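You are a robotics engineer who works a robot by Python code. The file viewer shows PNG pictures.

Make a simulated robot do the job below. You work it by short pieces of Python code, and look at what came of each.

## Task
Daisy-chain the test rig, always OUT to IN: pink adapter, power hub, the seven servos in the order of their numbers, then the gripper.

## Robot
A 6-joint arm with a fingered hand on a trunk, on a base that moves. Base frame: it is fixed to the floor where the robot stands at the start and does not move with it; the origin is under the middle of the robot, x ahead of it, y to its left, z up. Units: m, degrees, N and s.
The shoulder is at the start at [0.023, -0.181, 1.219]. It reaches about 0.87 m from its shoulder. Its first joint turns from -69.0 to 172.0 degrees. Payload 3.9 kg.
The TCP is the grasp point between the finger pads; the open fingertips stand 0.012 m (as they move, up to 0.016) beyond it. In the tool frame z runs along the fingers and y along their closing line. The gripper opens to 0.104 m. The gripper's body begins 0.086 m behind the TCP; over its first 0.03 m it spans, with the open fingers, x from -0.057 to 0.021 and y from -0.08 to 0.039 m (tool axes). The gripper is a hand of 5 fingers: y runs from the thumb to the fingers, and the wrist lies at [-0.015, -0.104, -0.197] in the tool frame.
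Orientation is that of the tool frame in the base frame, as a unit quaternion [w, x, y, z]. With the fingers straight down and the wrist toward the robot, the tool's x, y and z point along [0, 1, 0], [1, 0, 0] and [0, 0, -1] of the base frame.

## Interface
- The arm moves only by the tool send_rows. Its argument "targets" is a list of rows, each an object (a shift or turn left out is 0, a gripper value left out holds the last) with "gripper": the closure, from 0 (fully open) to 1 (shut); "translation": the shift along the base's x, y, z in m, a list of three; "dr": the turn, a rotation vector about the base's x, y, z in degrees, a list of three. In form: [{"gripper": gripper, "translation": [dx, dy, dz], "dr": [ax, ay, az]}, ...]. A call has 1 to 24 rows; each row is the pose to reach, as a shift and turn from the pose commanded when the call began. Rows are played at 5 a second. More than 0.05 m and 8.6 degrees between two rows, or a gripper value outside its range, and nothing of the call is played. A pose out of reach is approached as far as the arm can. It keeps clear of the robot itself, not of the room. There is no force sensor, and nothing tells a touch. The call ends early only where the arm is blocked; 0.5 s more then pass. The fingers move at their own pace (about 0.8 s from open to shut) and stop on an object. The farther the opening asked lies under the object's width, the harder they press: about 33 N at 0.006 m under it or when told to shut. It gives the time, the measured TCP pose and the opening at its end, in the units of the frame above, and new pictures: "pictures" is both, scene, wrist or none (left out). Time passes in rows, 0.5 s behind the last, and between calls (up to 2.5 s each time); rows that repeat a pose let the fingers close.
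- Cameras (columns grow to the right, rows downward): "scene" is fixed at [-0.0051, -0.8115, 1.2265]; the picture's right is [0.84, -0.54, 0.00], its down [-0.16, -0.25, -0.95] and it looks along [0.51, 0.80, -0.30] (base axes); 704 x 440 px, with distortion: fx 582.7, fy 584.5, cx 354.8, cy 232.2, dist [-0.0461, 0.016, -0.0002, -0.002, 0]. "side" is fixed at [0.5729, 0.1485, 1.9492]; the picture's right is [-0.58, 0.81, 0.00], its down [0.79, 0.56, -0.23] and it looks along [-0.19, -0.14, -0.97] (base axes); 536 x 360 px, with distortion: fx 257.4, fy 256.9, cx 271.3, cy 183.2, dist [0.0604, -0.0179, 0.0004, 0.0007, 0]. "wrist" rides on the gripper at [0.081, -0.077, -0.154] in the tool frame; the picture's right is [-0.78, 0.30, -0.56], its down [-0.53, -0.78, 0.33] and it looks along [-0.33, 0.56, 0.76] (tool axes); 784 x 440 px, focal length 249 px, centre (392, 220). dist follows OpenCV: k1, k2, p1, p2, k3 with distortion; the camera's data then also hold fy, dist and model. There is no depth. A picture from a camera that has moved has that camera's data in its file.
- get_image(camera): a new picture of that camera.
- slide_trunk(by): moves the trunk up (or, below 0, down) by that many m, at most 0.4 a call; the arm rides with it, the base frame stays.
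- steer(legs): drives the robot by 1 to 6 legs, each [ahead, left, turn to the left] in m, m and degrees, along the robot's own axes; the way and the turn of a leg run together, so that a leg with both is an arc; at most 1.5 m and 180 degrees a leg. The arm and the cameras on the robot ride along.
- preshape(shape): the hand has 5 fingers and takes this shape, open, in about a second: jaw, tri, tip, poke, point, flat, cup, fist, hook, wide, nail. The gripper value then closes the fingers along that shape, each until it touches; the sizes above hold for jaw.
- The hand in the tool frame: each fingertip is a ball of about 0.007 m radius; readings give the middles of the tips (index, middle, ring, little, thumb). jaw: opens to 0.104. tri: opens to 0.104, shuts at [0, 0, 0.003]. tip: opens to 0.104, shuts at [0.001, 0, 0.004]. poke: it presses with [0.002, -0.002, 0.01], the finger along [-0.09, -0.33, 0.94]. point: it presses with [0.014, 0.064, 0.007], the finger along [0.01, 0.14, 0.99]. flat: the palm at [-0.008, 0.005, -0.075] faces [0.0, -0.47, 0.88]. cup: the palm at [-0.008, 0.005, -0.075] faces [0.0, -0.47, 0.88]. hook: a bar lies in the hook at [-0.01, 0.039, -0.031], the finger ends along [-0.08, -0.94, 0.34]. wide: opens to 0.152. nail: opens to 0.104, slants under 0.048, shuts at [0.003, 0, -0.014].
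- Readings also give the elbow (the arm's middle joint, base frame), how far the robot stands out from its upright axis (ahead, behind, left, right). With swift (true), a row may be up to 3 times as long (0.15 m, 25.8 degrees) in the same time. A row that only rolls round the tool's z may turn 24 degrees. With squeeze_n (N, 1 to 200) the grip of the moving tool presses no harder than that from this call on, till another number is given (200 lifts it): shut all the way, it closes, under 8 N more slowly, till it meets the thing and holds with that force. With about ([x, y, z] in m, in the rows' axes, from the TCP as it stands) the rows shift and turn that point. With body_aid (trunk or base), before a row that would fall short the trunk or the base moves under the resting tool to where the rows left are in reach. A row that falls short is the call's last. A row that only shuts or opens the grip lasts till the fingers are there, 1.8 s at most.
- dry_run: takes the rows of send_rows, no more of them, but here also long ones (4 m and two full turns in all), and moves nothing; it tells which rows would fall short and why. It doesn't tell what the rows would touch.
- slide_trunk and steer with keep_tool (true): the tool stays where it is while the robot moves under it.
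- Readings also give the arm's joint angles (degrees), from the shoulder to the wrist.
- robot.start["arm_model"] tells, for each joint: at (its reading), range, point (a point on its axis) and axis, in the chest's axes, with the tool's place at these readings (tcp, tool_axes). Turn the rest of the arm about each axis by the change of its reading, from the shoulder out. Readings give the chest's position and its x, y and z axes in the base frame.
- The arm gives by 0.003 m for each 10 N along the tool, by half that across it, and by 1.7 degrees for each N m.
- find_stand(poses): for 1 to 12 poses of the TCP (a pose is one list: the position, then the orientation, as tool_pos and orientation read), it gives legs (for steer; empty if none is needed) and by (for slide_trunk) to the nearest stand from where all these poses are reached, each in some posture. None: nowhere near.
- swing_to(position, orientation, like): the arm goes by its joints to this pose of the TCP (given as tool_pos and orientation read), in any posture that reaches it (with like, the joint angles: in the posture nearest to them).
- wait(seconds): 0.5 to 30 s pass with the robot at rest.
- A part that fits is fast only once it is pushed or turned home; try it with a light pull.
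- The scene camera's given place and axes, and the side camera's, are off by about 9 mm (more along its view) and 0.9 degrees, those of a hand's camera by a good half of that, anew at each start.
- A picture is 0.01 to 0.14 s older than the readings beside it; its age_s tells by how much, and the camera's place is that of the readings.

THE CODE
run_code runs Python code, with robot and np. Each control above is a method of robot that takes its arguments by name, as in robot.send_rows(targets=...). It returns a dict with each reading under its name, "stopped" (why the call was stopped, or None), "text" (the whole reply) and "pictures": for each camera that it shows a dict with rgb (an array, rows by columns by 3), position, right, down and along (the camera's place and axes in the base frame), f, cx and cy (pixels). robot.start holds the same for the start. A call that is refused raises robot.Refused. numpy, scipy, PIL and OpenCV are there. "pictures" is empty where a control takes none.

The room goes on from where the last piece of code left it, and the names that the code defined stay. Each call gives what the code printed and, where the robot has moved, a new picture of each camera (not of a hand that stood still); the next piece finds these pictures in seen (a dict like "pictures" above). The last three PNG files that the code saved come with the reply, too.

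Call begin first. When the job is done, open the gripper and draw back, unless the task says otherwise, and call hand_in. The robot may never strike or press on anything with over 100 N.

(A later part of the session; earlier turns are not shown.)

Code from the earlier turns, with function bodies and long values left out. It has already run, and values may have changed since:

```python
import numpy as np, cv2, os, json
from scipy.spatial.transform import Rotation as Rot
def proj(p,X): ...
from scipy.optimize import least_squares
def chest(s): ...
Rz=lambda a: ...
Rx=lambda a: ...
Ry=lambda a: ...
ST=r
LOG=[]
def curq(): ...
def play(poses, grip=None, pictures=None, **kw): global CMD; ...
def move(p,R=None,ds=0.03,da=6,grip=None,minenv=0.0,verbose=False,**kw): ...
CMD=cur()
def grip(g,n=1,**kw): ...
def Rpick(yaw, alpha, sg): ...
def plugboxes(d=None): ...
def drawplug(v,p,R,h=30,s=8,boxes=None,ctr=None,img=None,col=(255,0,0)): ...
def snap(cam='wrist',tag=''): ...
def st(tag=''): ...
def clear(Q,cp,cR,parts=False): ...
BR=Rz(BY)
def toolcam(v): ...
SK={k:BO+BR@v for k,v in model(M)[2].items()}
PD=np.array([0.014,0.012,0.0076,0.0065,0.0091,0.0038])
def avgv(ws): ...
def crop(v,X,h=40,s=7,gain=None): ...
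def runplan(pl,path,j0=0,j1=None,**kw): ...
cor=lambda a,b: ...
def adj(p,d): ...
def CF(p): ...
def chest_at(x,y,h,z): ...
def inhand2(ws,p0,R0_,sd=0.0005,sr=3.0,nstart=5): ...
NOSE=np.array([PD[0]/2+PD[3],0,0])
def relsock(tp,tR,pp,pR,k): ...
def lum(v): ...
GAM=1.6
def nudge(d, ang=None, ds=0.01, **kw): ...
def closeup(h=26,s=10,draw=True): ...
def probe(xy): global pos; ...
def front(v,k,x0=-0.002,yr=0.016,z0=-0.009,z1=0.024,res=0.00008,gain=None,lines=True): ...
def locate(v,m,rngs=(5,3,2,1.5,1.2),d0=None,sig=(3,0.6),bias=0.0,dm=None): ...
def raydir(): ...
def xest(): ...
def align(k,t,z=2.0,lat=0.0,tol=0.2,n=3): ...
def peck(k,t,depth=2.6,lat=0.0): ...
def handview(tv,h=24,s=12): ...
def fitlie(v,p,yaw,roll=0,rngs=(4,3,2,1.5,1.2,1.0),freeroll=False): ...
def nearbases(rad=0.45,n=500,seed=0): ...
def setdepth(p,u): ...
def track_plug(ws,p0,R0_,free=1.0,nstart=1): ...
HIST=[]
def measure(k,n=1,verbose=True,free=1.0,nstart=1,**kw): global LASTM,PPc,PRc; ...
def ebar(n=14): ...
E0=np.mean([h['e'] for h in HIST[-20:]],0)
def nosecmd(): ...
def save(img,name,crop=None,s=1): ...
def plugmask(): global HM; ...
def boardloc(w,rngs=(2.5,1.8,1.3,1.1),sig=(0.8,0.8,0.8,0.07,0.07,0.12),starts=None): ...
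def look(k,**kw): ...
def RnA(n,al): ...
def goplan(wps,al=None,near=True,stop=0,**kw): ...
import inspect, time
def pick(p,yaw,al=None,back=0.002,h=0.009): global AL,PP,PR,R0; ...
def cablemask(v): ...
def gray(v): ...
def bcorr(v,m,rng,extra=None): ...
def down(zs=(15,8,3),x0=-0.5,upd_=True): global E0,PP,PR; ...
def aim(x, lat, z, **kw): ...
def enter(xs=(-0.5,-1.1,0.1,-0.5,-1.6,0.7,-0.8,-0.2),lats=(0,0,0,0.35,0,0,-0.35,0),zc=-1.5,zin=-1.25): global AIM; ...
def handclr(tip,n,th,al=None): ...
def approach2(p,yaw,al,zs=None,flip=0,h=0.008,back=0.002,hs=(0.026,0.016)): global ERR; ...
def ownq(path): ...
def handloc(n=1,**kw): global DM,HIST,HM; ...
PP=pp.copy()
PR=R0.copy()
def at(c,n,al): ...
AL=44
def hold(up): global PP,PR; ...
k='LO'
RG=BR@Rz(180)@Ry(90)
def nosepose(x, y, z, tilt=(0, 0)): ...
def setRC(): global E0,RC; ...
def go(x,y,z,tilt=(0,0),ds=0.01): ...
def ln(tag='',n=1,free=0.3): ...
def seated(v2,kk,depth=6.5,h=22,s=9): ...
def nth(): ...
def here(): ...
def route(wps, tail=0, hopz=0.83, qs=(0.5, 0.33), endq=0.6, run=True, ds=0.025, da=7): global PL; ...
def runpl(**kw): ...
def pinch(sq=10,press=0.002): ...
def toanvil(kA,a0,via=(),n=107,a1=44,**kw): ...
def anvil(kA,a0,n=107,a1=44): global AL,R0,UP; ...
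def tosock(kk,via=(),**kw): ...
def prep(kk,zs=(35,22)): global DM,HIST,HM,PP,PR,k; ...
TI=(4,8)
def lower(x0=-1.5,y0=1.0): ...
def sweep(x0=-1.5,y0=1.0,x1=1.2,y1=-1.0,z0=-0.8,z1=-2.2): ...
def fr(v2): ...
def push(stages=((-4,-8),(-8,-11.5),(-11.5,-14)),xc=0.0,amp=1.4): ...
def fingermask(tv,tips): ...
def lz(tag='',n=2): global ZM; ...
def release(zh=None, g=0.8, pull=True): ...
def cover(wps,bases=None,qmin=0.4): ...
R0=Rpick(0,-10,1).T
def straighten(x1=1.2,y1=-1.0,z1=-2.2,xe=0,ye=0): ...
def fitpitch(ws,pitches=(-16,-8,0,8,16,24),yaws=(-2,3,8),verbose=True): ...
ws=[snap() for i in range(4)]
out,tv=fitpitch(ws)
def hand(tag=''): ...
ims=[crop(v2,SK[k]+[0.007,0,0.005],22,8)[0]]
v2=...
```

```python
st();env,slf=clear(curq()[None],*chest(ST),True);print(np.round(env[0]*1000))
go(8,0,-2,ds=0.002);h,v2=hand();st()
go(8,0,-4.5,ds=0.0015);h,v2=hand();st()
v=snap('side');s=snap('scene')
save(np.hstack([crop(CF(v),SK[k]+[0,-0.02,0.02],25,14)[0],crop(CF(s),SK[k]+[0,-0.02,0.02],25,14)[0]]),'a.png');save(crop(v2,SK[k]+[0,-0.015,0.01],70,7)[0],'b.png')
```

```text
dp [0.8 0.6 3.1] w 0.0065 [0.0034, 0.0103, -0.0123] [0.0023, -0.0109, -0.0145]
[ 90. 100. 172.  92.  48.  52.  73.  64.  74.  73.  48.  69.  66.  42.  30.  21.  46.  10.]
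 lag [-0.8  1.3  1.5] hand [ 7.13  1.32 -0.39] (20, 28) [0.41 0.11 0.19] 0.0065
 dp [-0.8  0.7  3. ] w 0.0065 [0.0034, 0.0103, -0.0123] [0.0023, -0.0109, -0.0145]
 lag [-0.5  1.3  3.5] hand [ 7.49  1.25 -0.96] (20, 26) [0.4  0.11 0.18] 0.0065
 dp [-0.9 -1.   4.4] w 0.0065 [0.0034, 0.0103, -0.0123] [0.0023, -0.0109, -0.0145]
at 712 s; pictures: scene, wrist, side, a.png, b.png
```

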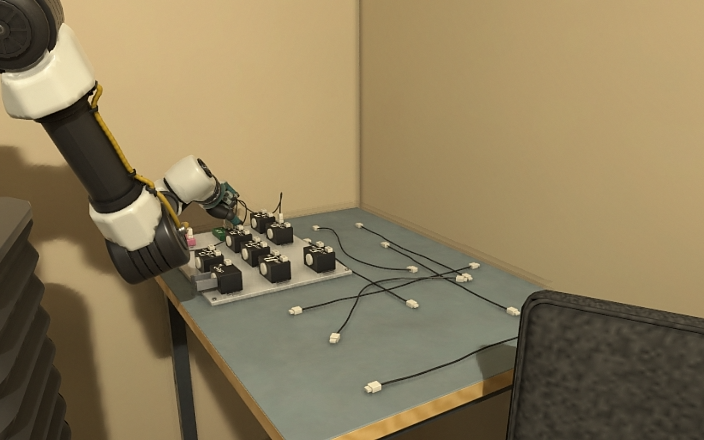

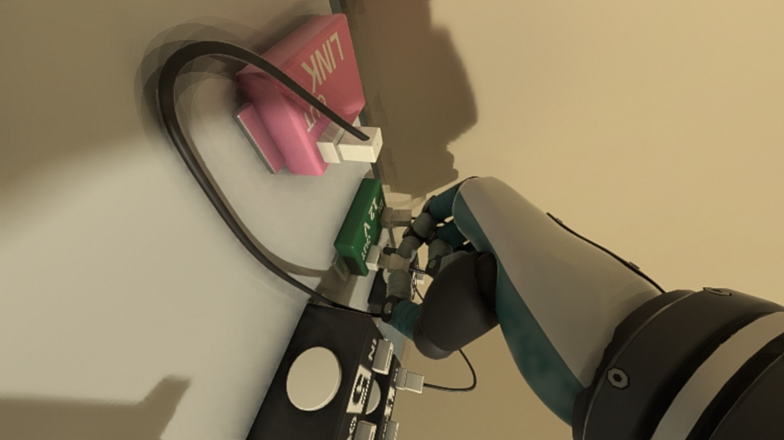

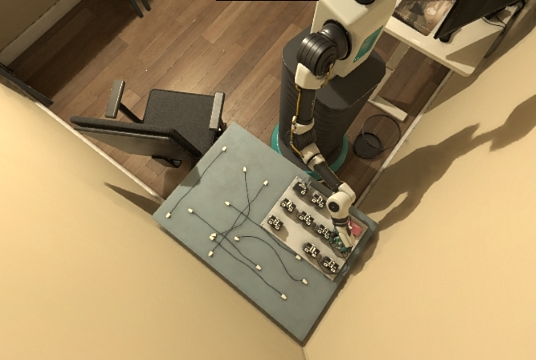

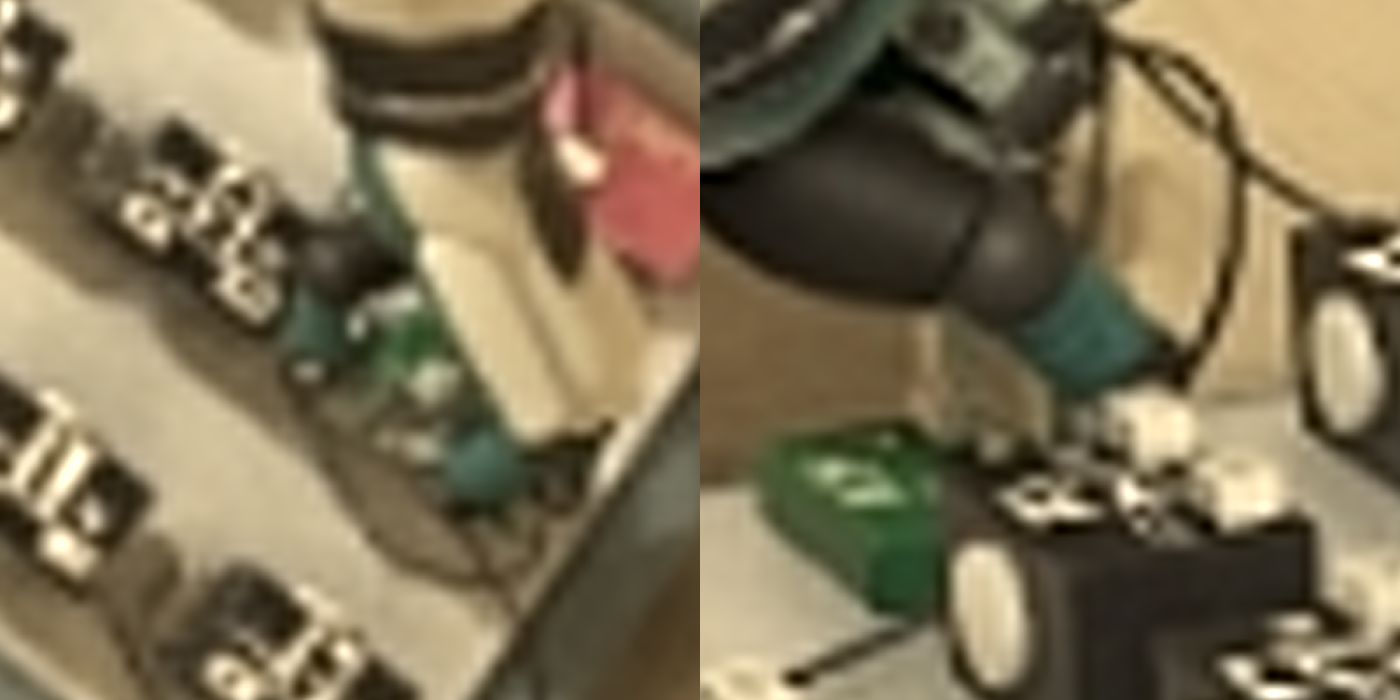

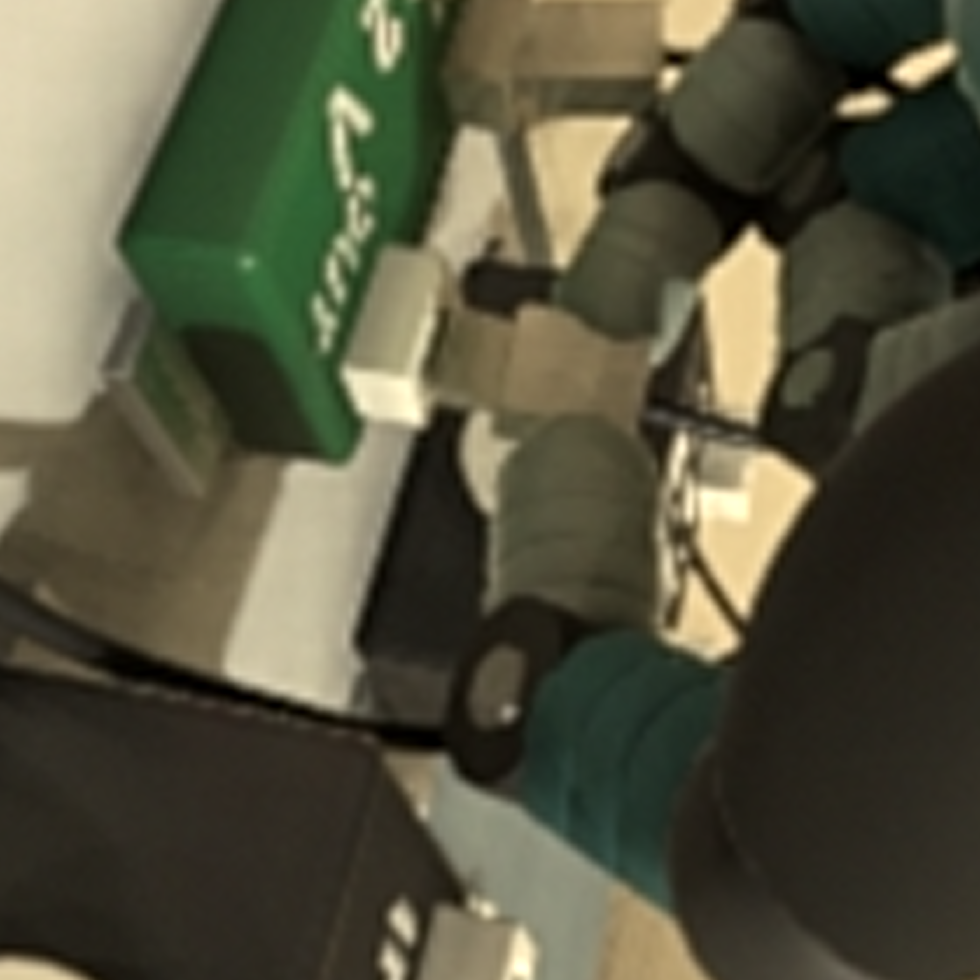

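```python
go(7.5,0,6,ds=0.004);go(0,0,22.5,ds=0.006)
ws=[snap() for i in range(4)];out,tv=fitpitch(ws,(-16,-10,-5,0,6),(0,4))
c=PP+PR@[0.003,0,0];tv0=toolcam(HIST[2]['w'])
save(np.hstack([crop(tv0,c,20,14)[0],crop(tv,c,20,14)[0]]),'a.png')
save(np.hstack([drawplug(tv,o[2],o[3],h=20,s=8,ctr=c) for o in out[:4]]),'b.png')
```

```text
-16 18.7 [  4.7   0.  -12.1] [ -0.5 -15.9   5. ]
-10 20.1 [  4.4   0.5 -12.1] [-0.4 -9.8  4.9]
-5 25.3 [  4.4   0.7 -11.9] [-0.2 -5.2  3.8]
0 27.4 [  4.5   0.9 -11.7] [-0.1 -0.7  3. ]
6 25.5 [  4.7   1.1 -11.3] [-0.3  5.9  0.6]
at 714 s; pictures: scene, wrist, side, a.png, b.png
```

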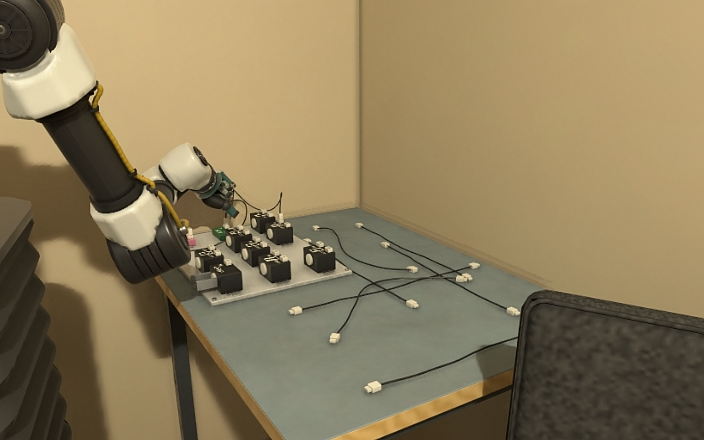

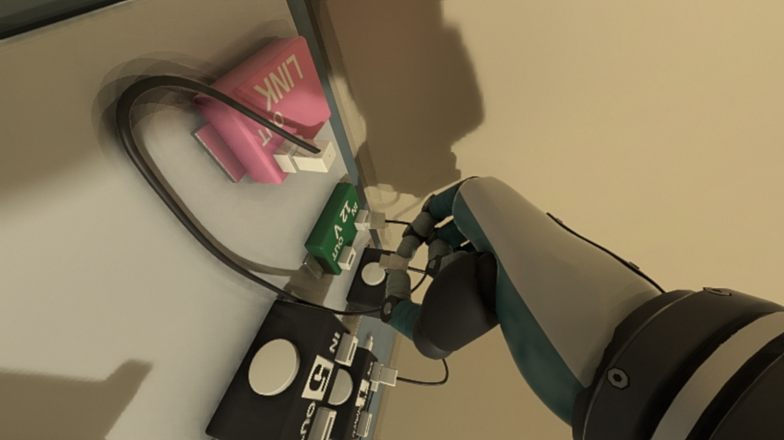

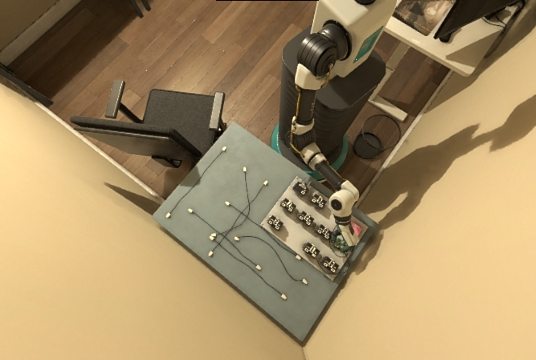

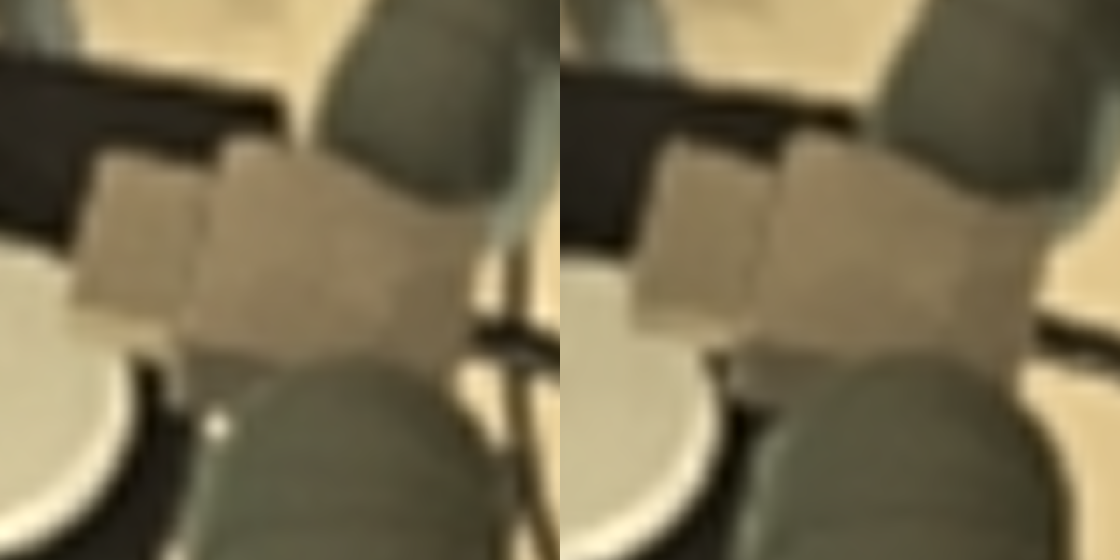

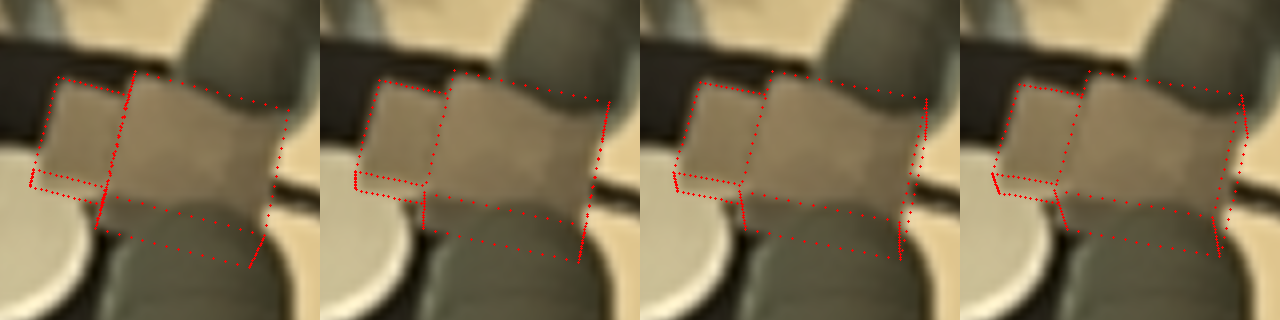

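```python
grip(1.0,3,squeeze_n=26)
PP,PR=out[2][2],R0@Rot.from_rotvec([0,-5,0],degrees=True).as_matrix()@Rz(3.8)
YB=1.5
def setRC():
    global RC,E0
    E0=np.mean([h['e'] for h in HIST[-3:]],0);RC=Rz(YB)@RG@PR.T
def lower(x0=-0.9,y0=0.5,zs=(12,6,3)):
    global OFF
    for z in zs:
        setRC();go(x0,y0,z,TI);ln(str(z))
    setRC();OFF=np.zeros(3)
    for i in range(4):
        go(x0+OFF[0],y0+OFF[1],1.8+OFF[2],TI);ln('air',2);r=LASTM['r'];er=np.array([x0-r[0],0,1.8-r[2]]);er[1]=(y0-x0*LASTM['tn'])-LASTM['lat']+er[0]*LASTM['tn']
        if abs(er[0])<0.5 and abs(er[1]-er[0]*LASTM['tn'])<0.35 and abs(er[2])<0.5: break
        OFF+=0.7*er
    OFF+=0.5*er if i<3 else 0;return closeup(22,8)
def sweep(x0=-0.9,y0=0.5,x1=1.1,y1=-1.4,z0=-0.5,z1=-2.0):
    P=lambda x,y,z:nosepose(x+OFF[0],y+OFF[1],z+OFF[2],TI)
    play([P(x0,y0,z) for z in (0.6,z0)]);ln('touch');a2=closeup(22,8)
    play([P(x0+(x1-x0)*s,y0+(y1-y0)*s,z0+(z1-z0)*s) for s in np.linspace(0,1,9)[1:]]);z,lag=lz('swept',2);a3=closeup(22,8)
    return z,np.hstack([a2,a3,closeup(22,8,False)])
TI=(4,6);HIST=HIST[:3];measure(k,2,free=0.3)
a1=lower();z,im=sweep();save(np.hstack([a1,im]),'b.png');print(OFF)
```

```text
rel [-1.07  1.25 22.29] lat 1.78 ang [-0.9  5.3  0.5] | e [-0.44 -0.7  -0.43] d [-1.5 -1.7  0.3] 40 0.39 | plug 22 [-0.16  0.02 -0.16] -0.0 w 0.0067
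12 aim [-0.9  0.5 12. ] at [-1.73  2.12 13.19] lat 3.06 lag [-0.8  1.7  1. ] plug [-0.1 -0.1 -0.1] w 0.0063
6 aim [-0.9  0.5  6. ] at [-0.92  1.09  6.12] lat 1.60 lag [ 0.   0.6 -0.2] plug [-0.2  0.  -0.2] w 0.0063
3 aim [-0.9  0.5  3. ] at [-0.27  0.72  3.84] lat 0.87 lag [0.7 0.2 0.5] plug [-0.2  0.1 -0.2] w 0.0063
air aim [-0.9  0.5  1.8] at [-1.36 -0.14  2.  ] lat 0.62 lag [-0.4 -0.6 -0.1] plug [-0.2  0.1 -0.2] w 0.0063
air aim [-0.6  1.   1.7] at [-0.82  0.    1.67] lat 0.46 lag [-0.2 -0.8 -0.4] plug [-0.2 -0.1 -0.2] w 0.0063
air aim [-0.6  1.3  1.7] at [-0.65  0.07  1.72] lat 0.44 lag [ 0.  -1.1 -0.4] plug [-0.2 -0.1 -0.2] w 0.0063
air aim [-0.8  1.6  1.8] at [-0.45  1.31  1.73] lat 1.56 lag [ 0.4 -0.3 -0.3] plug [-0.1  0.  -0.1] w 0.0063
touch aim [-1.1  1.  -0.4] at [-1.37  0.67  0.56] lat 1.43 lag [-0.2 -0.3  0.4] plug [-0.4  0.2 -0.4] w 0.0063
swept aim [ 0.9 -0.9 -1.9] at [0.66 0.41 0.23] lat 0.03 lag [-0.1 -0.2  0.8] plug [-0.7  1.3 -0.7] w 0.0066
[-0.2245  0.529   0.0563]
at 722 s; pictures: scene, wrist, side, b.png
```

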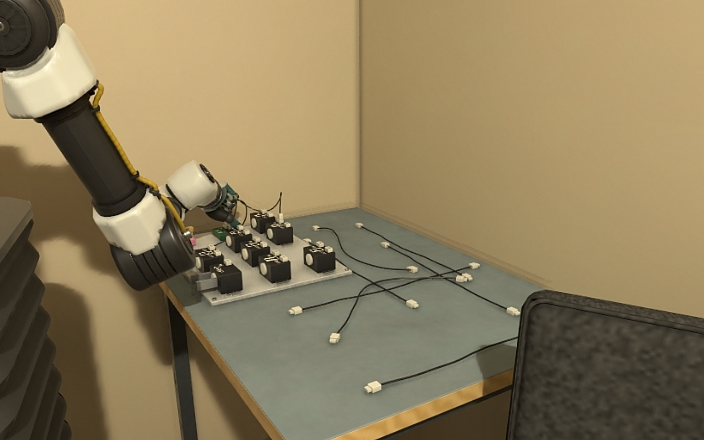

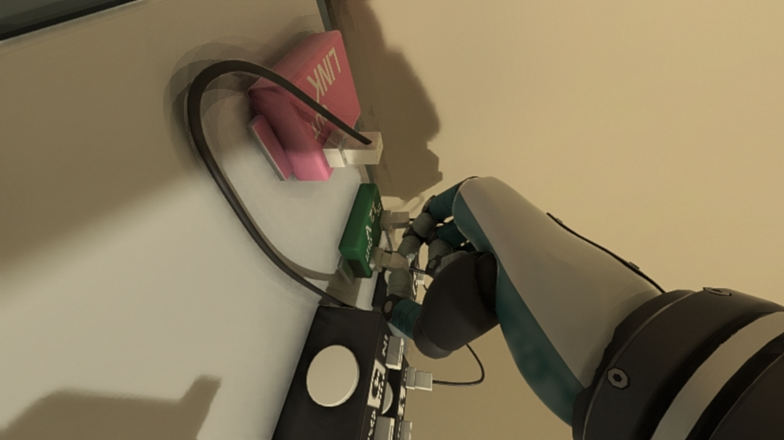

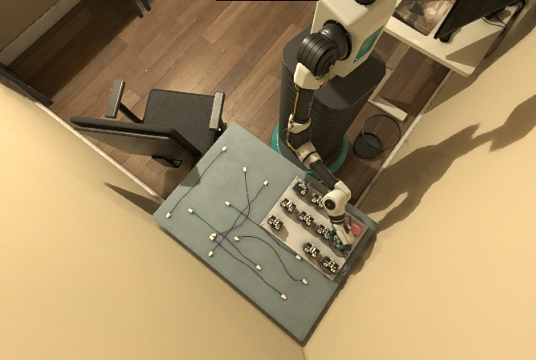

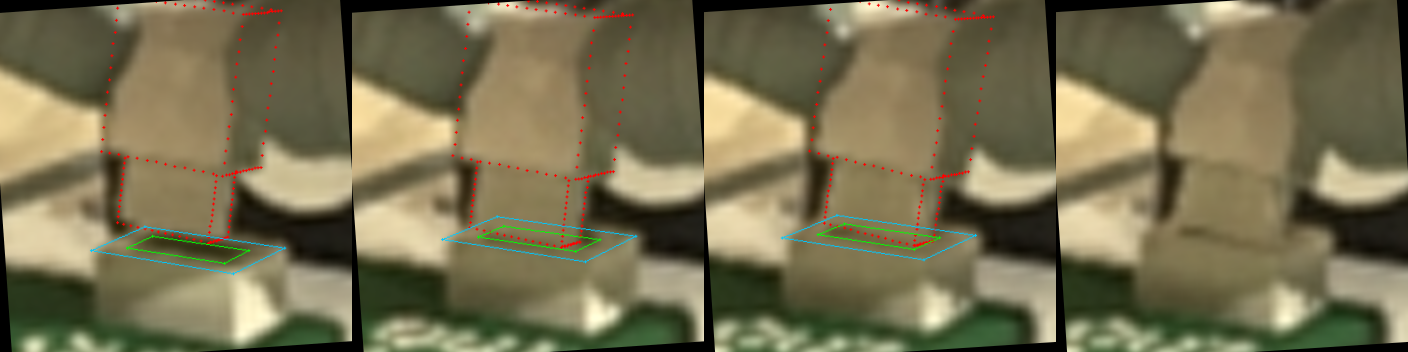

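```python
P=lambda x,y,z,t=None:nosepose(x+OFF[0],y+OFF[1],z+OFF[2],TI if t is None else t)
ims=[];st()
for x,y in ((0.1,-1.0),(-0.8,-0.8),(-1.7,-0.8)):
    play([P(x,y,-2.3)]*2);z,lag=lz('back');st();ims.append(closeup(22,8,False))
    if z<-1.2: break
save(np.hstack(ims+[closeup(22,8)]),'a.png');save(crop(LASTM['v'],SK[k]+[0,0.02,0.012],40,10)[0],'b.png')
```

```text
dp [0.  0.4 0.8] w 0.0066 [0.0034, 0.0096, -0.0133] [0.0022, -0.0113, -0.016]
back aim [-0.1 -0.5 -2.2] at [0.38 0.49 0.37] lat 0.27 lag [ 0.6 -0.8  1.2] plug [-0.8  1.1 -0.8] w 0.0066
 dp [ 0.6 -0.2  1.2] w 0.0066 [0.0034, 0.0096, -0.0133] [0.0016, -0.01, -0.0161]
back aim [-1.  -0.3 -2.2] at [-0.34  0.38 -0.12] lat 0.57 lag [ 0.8 -0.9  1.2] plug [-0.4  0.9 -0.4] w 0.0066
 dp [-0.2  0.1  2.3] w 0.0066 [0.0034, 0.0096, -0.0133] [0.0016, -0.01, -0.0161]
back aim [-1.9 -0.3 -2.2] at [-0.34  0.39  0.11] lat 0.59 lag [ 1.7 -0.9  1.2] plug [-0.7  0.9 -0.6] w 0.0066
 dp [0.6 0.1 2.3] w 0.0066 [0.0034, 0.0096, -0.0133] [0.0016, -0.01, -0.0161]
at 723 s; pictures: scene, wrist, side, a.png, b.png
```

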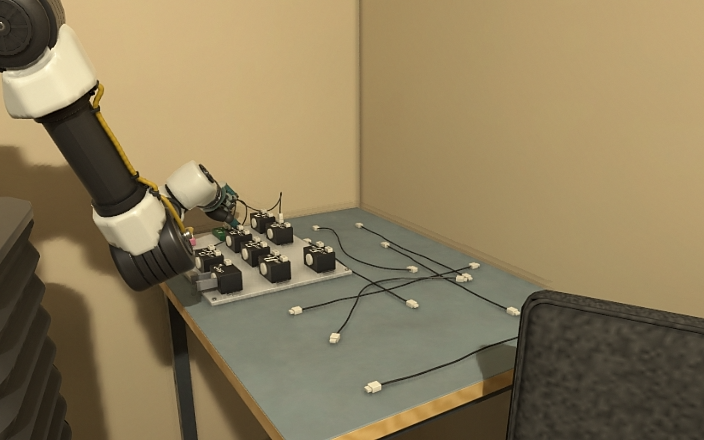

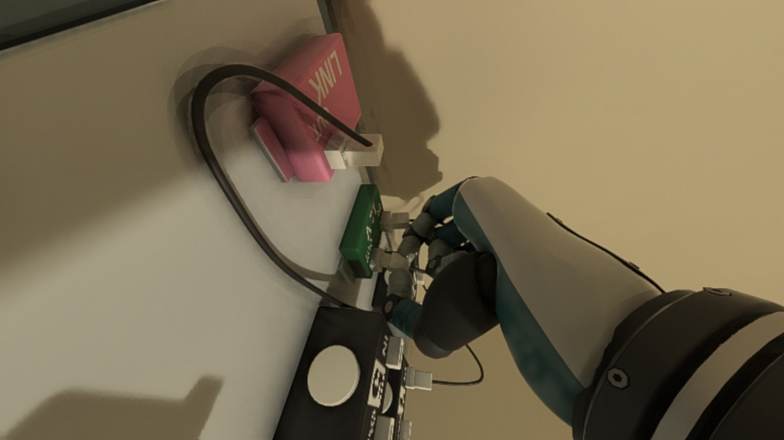

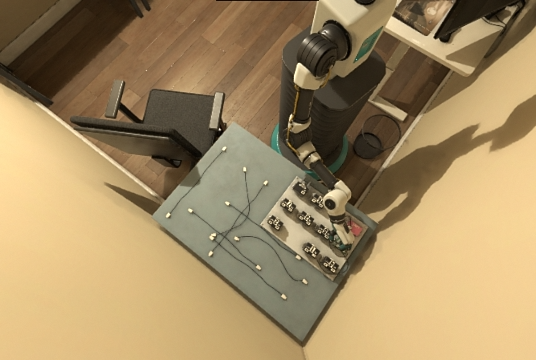

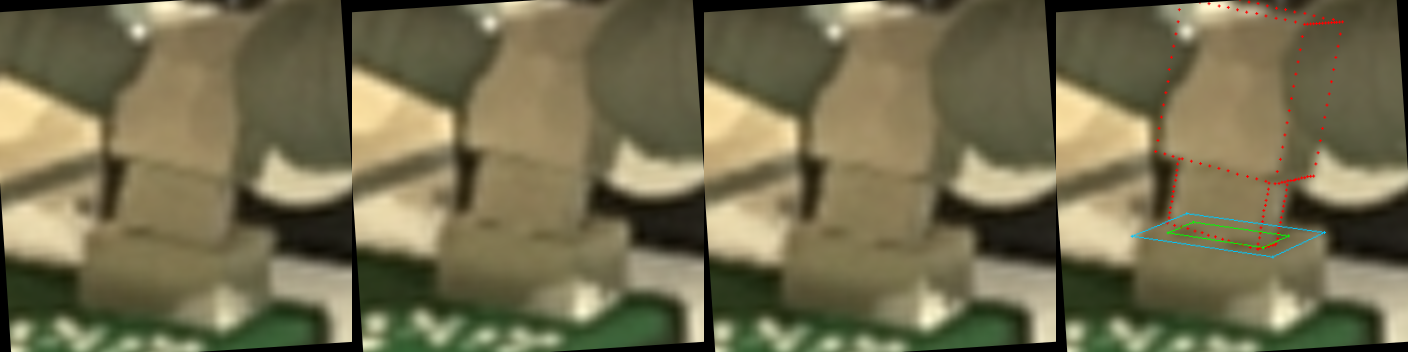

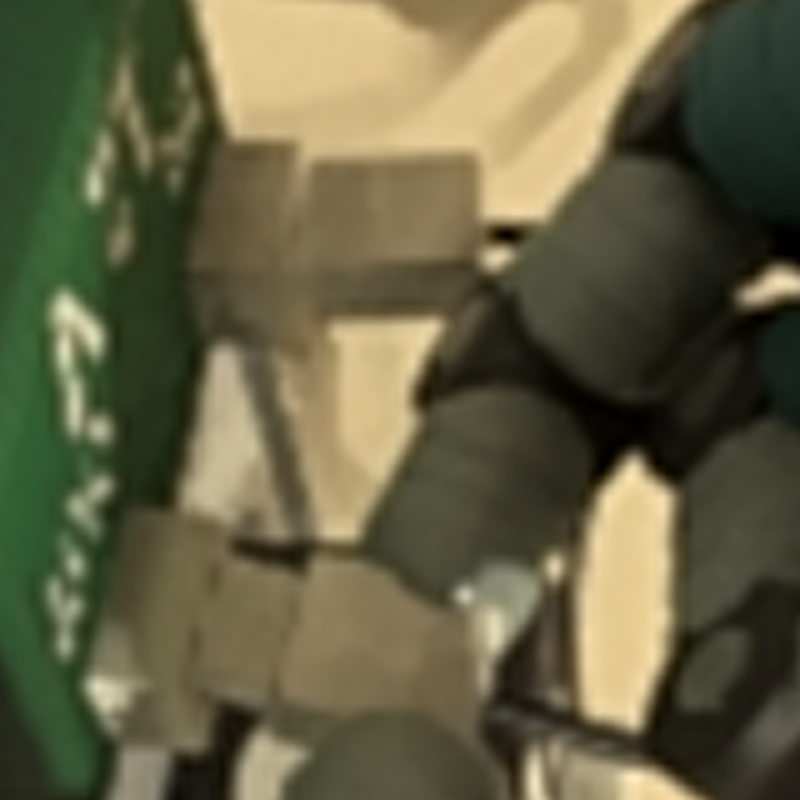

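```python
def nosepose(x,y,z,tilt=(0,0)):
    R=Rot.from_rotvec(BR@np.array([tilt[0],tilt[1],0.]),degrees=True).as_matrix()@Rz(tilt[2] if len(tilt)>2 else 0)@RC
    return (SK[k]+BR@(np.array([x,y,z])-E0)/1000-R@(PP+PR@NOSE),R)
ims=[]
for x,y,t in ((0,-0.6,(3,5,-2.5)),(0,-0.6,(1,3,-5)),(0,-0.6,(-1,1,-7.5))):
    p_,R_=P(x,y,-2.6,t);move(p_,R_,ds=0.001,da=1.2,minenv=-0.02);z,lag=lz(str(t));ims.append(closeup(22,8,False))
    if z<-1.1: break
save(np.hstack(ims+[closeup(22,8)]),'a.png')
```

```text
(3, 5, -2.5) aim [-0.2 -0.1 -2.5] at [ 0.28 -0.67 -0.36] lat -0.81 lag [ 0.5 -0.8  1.1] plug [-0.7  0.  -0.7] w 0.0066
(1, 3, -5) aim [-0.2 -0.1 -2.5] at [ 0.77  0.79 -0.54] lat 0.46 lag [ 1.  -0.7  0.9] plug [-0.7  0.4 -0.7] w 0.0066
(-1, 1, -7.5) aim [-0.2 -0.1 -2.5] at [-0.56  0.12 -0.16] lat 0.33 lag [-0.3 -1.1  1.3] plug [-0.7  0.3 -0.7] w 0.0066
at 726 s; pictures: scene, wrist, side, a.png
```

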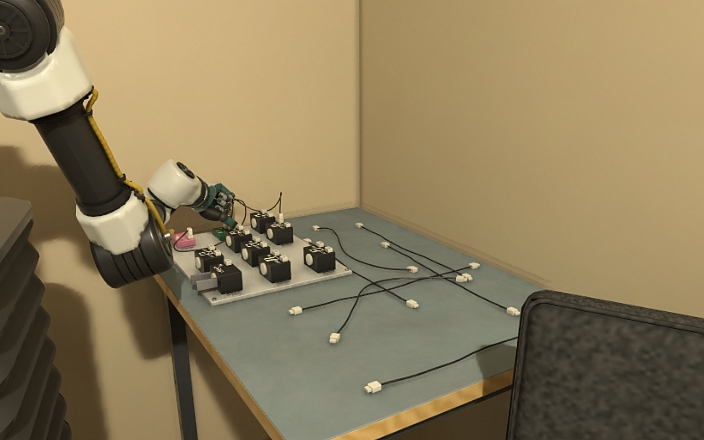

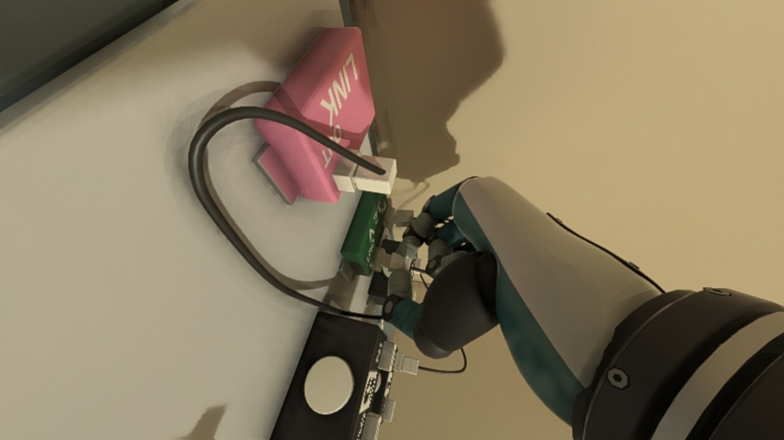

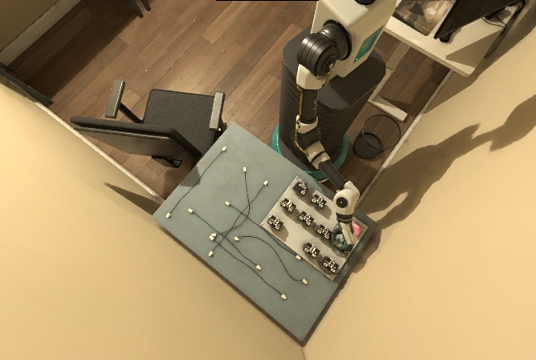

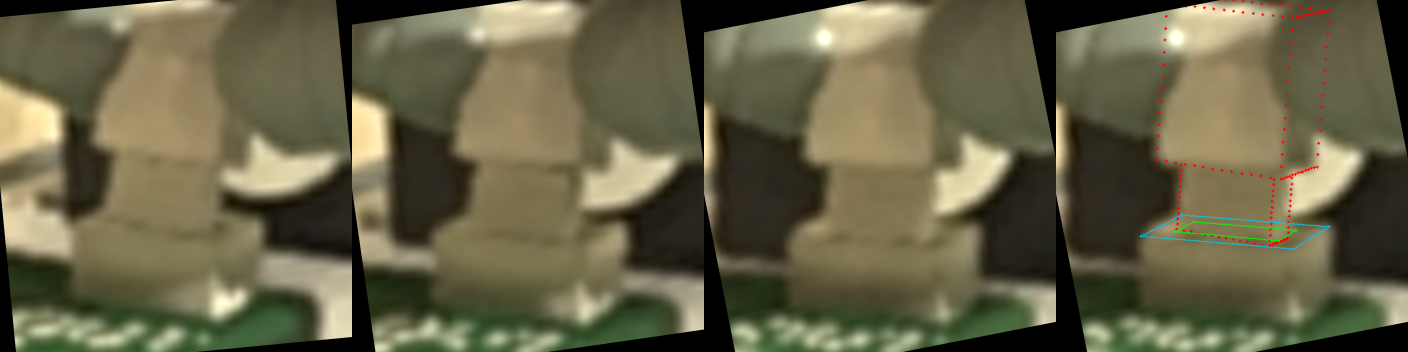

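```python
p_,R_=P(0,-0.6,3,(-1,1,-7.5));move(p_,R_,ds=0.002,minenv=-0.02)
YB=0;RC=RG@PR.T
go(-6,0,4,ds=0.004);go(-12,0,3,ds=0.004);go(-12,0,-3,ds=0.003);h,v2=hand('start');ref=toolcam(avgv(LOG[-2:]));c=PP+PR@[0.003,0,0];ims=[crop(ref,c,20,7)[0]]
hs=[h]
for x in np.arange(-10.5,-1,1.0):
    go(x,0,-3,ds=0.001);h,v2=hand('%.1f'%x);hs.append(h)
    if x-h[0]>1.3 and len(hs)>2 and h[0]-hs[-3][0]<1.0: break
ims.append(crop(toolcam(avgv(LOG[-2:])),c,20,7)[0]);ims.append(crop(v2,SK[k]+[-0.003,0,0.002],20,7)[0])
save(np.hstack(ims),'a.png',None,1.5)
```

```text
start lag [ 1.  -0.8 -0.4] hand [-11.01  -0.82  -3.35] (15, 19) [0.49 0.24 0.27] 0.0059
-10.5 lag [ 1.5 -0.7  0.9] hand [-9.03 -0.72 -2.04] (14, 18) [0.44 0.21 0.28] 0.0059
-9.5 lag [ 0.5 -0.7  1. ] hand [-9.02 -0.78 -1.97] (13, 18) [0.45 0.21 0.3 ] 0.0059
-8.5 lag [ 0.8 -0.5  0.1] hand [-7.71 -0.53 -2.81] (12, 17) [0.52 0.22 0.27] 0.0059
-7.5 lag [ 0.7 -1.1  0.2] hand [-6.86 -1.14 -2.69] (12, 17) [0.49 0.23 0.28] 0.0059
-6.5 lag [ 1.1 -0.5  0.1] hand [-5.49 -0.57 -2.82] (13, 18) [0.43 0.19 0.26] 0.0059
-5.5 lag [ 0.5 -0.9  0.2] hand [-5.09 -0.95 -2.72] (13, 17) [0.45 0.2  0.26] 0.0059
-4.5 lag [ 0.  -0.6  0.6] hand [-4.54 -0.68 -2.37] (11, 15) [0.53 0.25 0.34] 0.0059
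-3.5 lag [-0.5 -0.8  0.6] hand [-4.09 -0.88 -2.3 ] (12, 16) [0.46 0.23 0.29] 0.0059
-2.5 lag [-0.4 -0.3  0.8] hand [-2.92 -0.38 -2.18] (10, 15) [0.49 0.26 0.35] 0.0059
-1.5 lag [-0.4 -0.6  0.2] hand [-1.96 -0.73 -2.73] (11, 15) [0.45 0.25 0.38] 0.0063
at 737 s; pictures: scene, wrist, side, a.png
```

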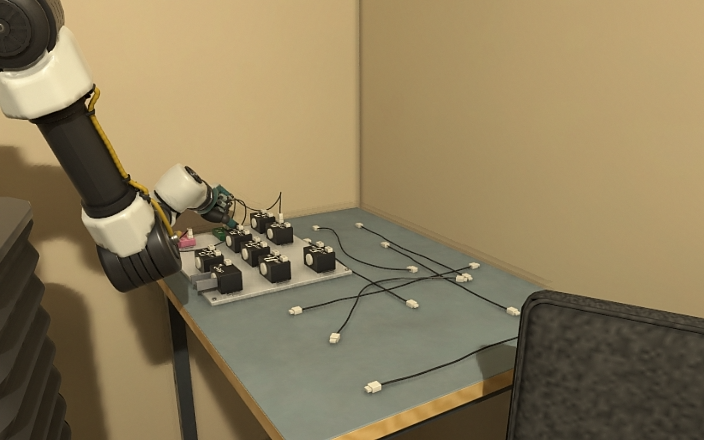

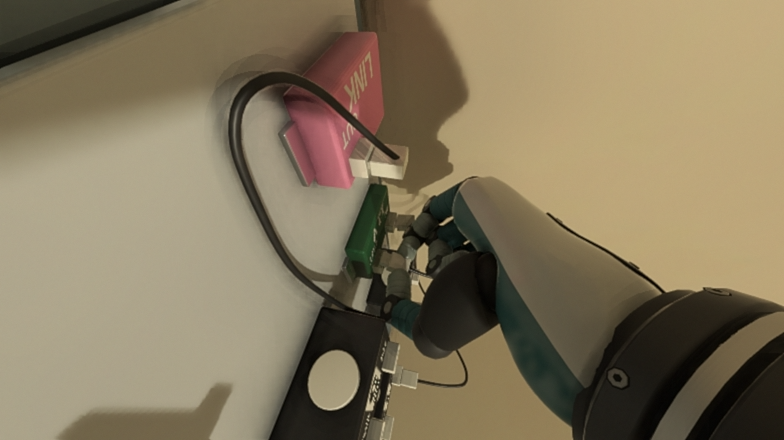

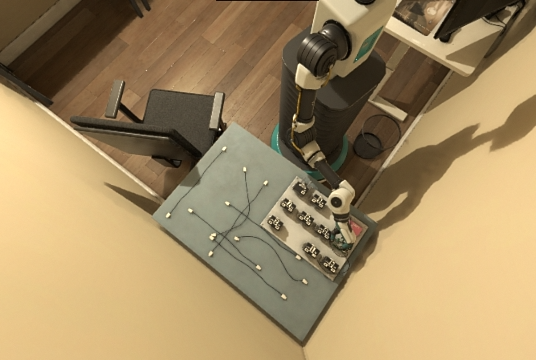

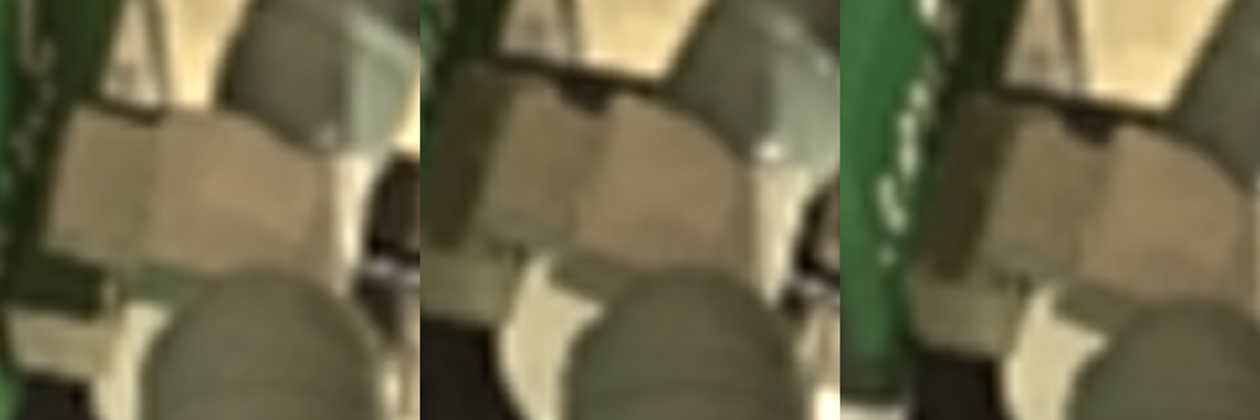

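```python
def setalpha(al,yaw=None):
    global PP,PR,R0,AL
    piv=PP+PR@[-0.0015,0,0]
    if yaw is None:
        a=PR[:,0];yaw=np.degrees(np.arcsin(a@R0[:,1]))
    AL=al;R0=Rpick(0,al,1).T;PR=R0@Rz(yaw);PP=piv+PR@[0.0015,0,0]
    global RC;RC=Rz(YB)@RG@PR.T
go(-5,0,-2.5,ds=0.002);go(-5,0,34,ds=0.008)
setalpha(31,3.8);k='5I';HIST=[];T12=(0,12)
go(13,0,12,T12,ds=0.015);r,a=measure(k,2,free=0.5,rngs=(4,3,2,1.5,1.2),sig=(2,2,1.5,.07,.07,.3));DM=LASTM['d'].copy();E0=LASTM['e'].copy()
go(13,0,-3.2,T12,ds=0.004);h,v2=hand('start');c=PP+PR@[0.003,0,0];ims=[crop(toolcam(avgv(LOG[-2:])),c,20,7)[0]]
x=13
for i in range(8):
    x-=min(2.0,max(0.7,h[0]-6.6));go(x,0,-3.2,T12,ds=0.001);h,v2=hand('%.1f'%x)
    if h[0]<6.9: break
tv=toolcam(avgv(LOG[-2:]));ims+=[crop(tv,c,20,7)[0],drawplug(tv,PP,PR,h=20,s=7,ctr=c)]
save(np.hstack(ims),'a.png',None,1.5)
```

```text
rel [12.72 -0.17 12.22] lat -7.06 ang [-0.4 12.2  0.3] | e [-0.99 -0.48 -0.05] d [ 0.9 -0.9  0.4] 69 0.22 | plug 12 [-0.28  0.26 -0.17] 0.5 w 0.0062
start lag [ 0.2  0.3 -0. ] hand [13.15  0.25 -3.15] (37, 47) [0.36 0.12 0.15] 0.0062
11.0 lag [ 0.9 -0.6  0.6] hand [11.91 -0.59 -2.55] (38, 48) [0.32 0.11 0.16] 0.0062
9.0 lag [ 0.7 -0.1  0.3] hand [ 9.67 -0.18 -2.85] (36, 46) [0.31 0.1  0.15] 0.0062
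7.0 lag [ 0.6 -0.8  0.8] hand [ 7.58 -0.85 -2.35] (36, 47) [0.38 0.16 0.18] 0.0062
6.0 lag [ 1.2 -0.4 -0.1] hand [ 7.21 -0.47 -3.3 ] (36, 46) [0.31 0.11 0.16] 0.0062
5.3 lag [ 0.9 -0.7  0.1] hand [ 6.24 -0.7  -3.09] (36, 46) [0.33 0.11 0.17] 0.0062
at 746 s; pictures: scene, wrist, side, a.png
```

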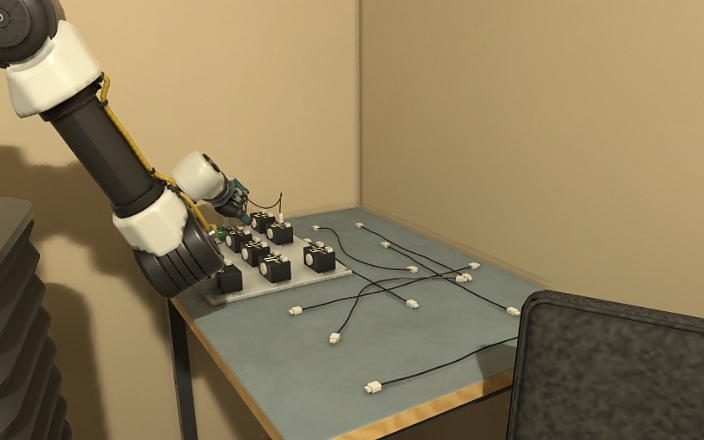

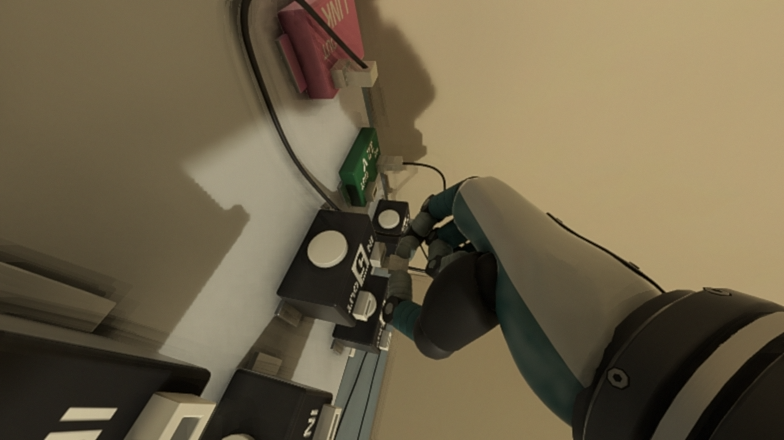

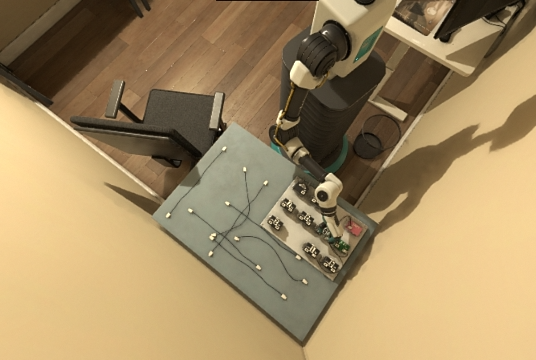

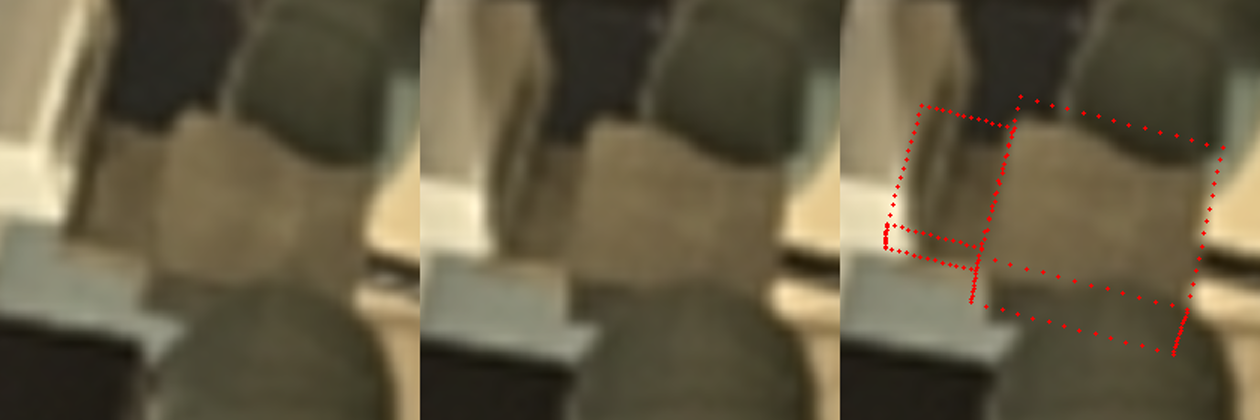

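```python
go(9,0,-3,T12,ds=0.002);go(9,0,15,T12,ds=0.006);go(0,20,62,(0,2),ds=0.015)
FCS=[]
for bi,(lo,hi) in enumerate(plugboxes()):
    for ax in range(3):
        for sg in (-1,1):
            if bi==1 and ax==0 and sg<0: continue
            o=[a for a in range(3) if a!=ax];Q=np.zeros((4,3));Q[:,ax]=hi[ax] if sg>0 else lo[ax]
            Q[:,o[0]]=[lo[o[0]],hi[o[0]],hi[o[0]],lo[o[0]]];Q[:,o[1]]=[lo[o[1]],lo[o[1]],hi[o[1]],hi[o[1]]];FCS.append((bi,np.eye(3)[ax]*sg,Q))
class Photo:
    def __init__(s,ws,p,R,gam=2.2,S=6):
        s.tv=tv=toolcam(avgv(ws));s.S=S;u=np.round(proj(tv,p+R@[0.003,0,0])[0]).astype(int);s.o=u-[24,20];s.W,s.H=48,40;s.gam=gam
        s.I=(tv['rgb'][s.o[1]:s.o[1]+s.H,s.o[0]:s.o[0]+s.W]/255.);s.L=s.I**gam
        yy,xx=np.mgrid[:s.H,:s.W];uv=np.c_[xx.ravel()+s.o[0],yy.ravel()+s.o[1]].astype(float)
        D=np.outer((uv[:,0]-tv['cx'])/tv['f'],tv['right'])+np.outer((uv[:,1]-tv['cy'])/tv['f'],tv['down'])+tv['along'];D/=np.linalg.norm(D,axis=1)[:,None]
        m=np.ones(len(uv),bool)
        for t,r,d in ((np.array([0.0035,0.0098,-0.0133]),0.0082,np.array([0,0.93,-0.36])),(np.array([0.002,-0.0115,-0.0155]),0.0092,np.array([0,-1,-0.15]))):
            for q in np.arange(0,0.025,0.003): m&=np.linalg.norm(np.cross(D,t+d*q-tv['position']),axis=1)>r
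        cov=s.render(p,R,0.6);hull=cv2.dilate((cov.sum(0)>0.3).astype(np.uint8),cv2.getStructuringElement(cv2.MORPH_ELLIPSE,(9,9)))
        # leave out the cable behind the plug
        rear=proj(tv,p+R@[-0.0085,0,0])[0];ax=proj(tv,p+R@[-0.02,0,0])[0]-rear;ax/=np.linalg.norm(ax);dd=uv-rear
        m&=~((dd@ax>-1.2)&(np.abs(dd@[-ax[1],ax[0]])<4.5))
        s.m=(m.reshape(s.H,s.W)&(hull>0));s.X=(xx[s.m]-24)/10.;s.Y=(yy[s.m]-20)/10.
    def render(s,p,R,sig):
        cl=(s.tv['position']-p)@R;lab=np.full((s.H*s.S,s.W*s.S),255,np.uint8);order=[1,0] if cl[0]<PD[0]/2 else [0,1];ids=[]
        for b in order:
            for i,(bi,n,Q) in enumerate(FCS):
                if bi==b and (cl-Q[0])@n>0:
                    uv=(proj(s.tv,p+Q@R.T)-s.o+0.5)*s.S-0.5;cv2.fillConvexPoly(lab,np.round(uv*16).astype(np.int32),i,8,4);ids.append(i)
        out=np.zeros((len(FCS),s.H,s.W),np.float32)
        for i in ids: out[i]=cv2.GaussianBlur((lab==i).astype(np.float32),(0,0),sig*s.S).reshape(s.H,s.S,s.W,s.S)[:,s.S//2-1:s.S//2+1,:,s.S//2-1:s.S//2+1].mean((1,3))
        return out
    def res(s,p,R,sig,img=False):
        cov=s.render(p,R,sig)[:,s.m];bg=1-cov.sum(0);cols=[bg,bg*s.X,bg*s.Y,bg*s.X*s.Y,bg*s.X**2,bg*s.Y**2];lam=[0,.02,.02,.3,.3,.3];Lm=s.L[s.m];ref=np.average(Lm,0,cov.sum(0)**4);mu=[np.zeros(3)]*6
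        for c in cov:
            x0=(c@s.X)/(c.sum()+1e-6);y0=(c@s.Y)/(c.sum()+1e-6);cols+=[c,c*(s.X-x0),c*(s.Y-y0)];lam+=[.15,.6,.6];mu+=[ref,np.zeros(3),np.zeros(3)]
        A=np.array(cols).T;w=1/(s.I[s.m].mean(1)**(s.gam-1)+0.05);w/=w.mean();Lg=np.diag(lam)
        co=np.linalg.lstsq(np.r_[A*w[:,None],Lg],np.r_[Lm*w[:,None],Lg@np.array(mu)],rcond=None)[0];Pm=np.clip(A@co,1e-4,None)**(1/s.gam)
        if img: im=np.zeros_like(s.I);im[s.m]=Pm;return im
        return ((Pm-s.I[s.m])*255).ravel()
def photofit(ws,starts,fixz=True,gam=2.2,verbose=True,sd=(25,25)):
    piv=PP+PR@[-0.0015,0,0];Ra=Rpick(0,44,1).T;F=Photo(ws,PP,PR,gam);out=[];los=piv-F.tv['position'];los/=np.linalg.norm(los);e1=np.cross(los,[0,1,0]);e1/=np.linalg.norm(e1);e2=np.cross(los,e1)
    def pose(x):
        R=Rpick(0,x[2],1).T@Rz(x[3])@Rx(x[4]);c=piv+(x[0]*e1+x[1]*e2)/1000;c=c-los*((c-piv)@Ra[:,2])/(los@Ra[:,2]);return c+R@[0.0015,0,0],R
    for al,yw,tw in starts:
        x=np.array([0,0,al,yw,tw,0.7]);h=np.array([.12,.12,1.5,1,1.5,.06])
        def f(x): return np.r_[F.res(*pose(x),abs(x[5])+1e-2),4*(x[2]-al)/sd[0],4*(x[4]-tw)/sd[1],(x[5]-0.6)*20]
        jac=lambda x:np.array([(f(x+d)-f(x-d))/(2*d.sum()) for d in np.diag(h)]).T
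        sol=least_squares(f,x,jac,loss='soft_l1',f_scale=4,x_scale=h,max_nfev=14);out.append((sol.cost,sol.x,*pose(sol.x)))
        if verbose: print((al,yw,tw),'cost',round(sol.cost),'x',np.round(sol.x,2))
    b=min(out,key=lambda o:o[0]);im=np.hstack([F.I,F.I*F.m[...,None],F.res(b[2],b[3],b[1][5],True)])
    return b,cv2.resize(np.clip(im*255*1.15,0,255).astype(np.uint8),None,fx=9,fy=9,interpolation=cv2.INTER_CUBIC)
ws=[snap() for i in range(4)];t=time.time();print(GAM)
b,im=photofit(ws,[(31,4,0),(44,8,0),(38,8,8),(38,8,-8)]);save(im,'a.png');print(time.time()-t)
```

```text
1.6
(31, 4, 0) cost 54735 x [ 0.19  0.21 51.83 -3.35 -4.43  0.73]
(44, 8, 0) cost 54399 x [ 0.23 -0.46 54.65  6.72 -3.53  0.66]
(38, 8, 8) cost 54929 x [ 0.35  0.04 50.97 -0.17 -3.84  0.68]
(38, 8, -8) cost 55712 x [ 1.    0.32 38.83  5.25 -5.99  0.63]
5.768832445144653
at 749 s; pictures: scene, wrist, side, a.png
```

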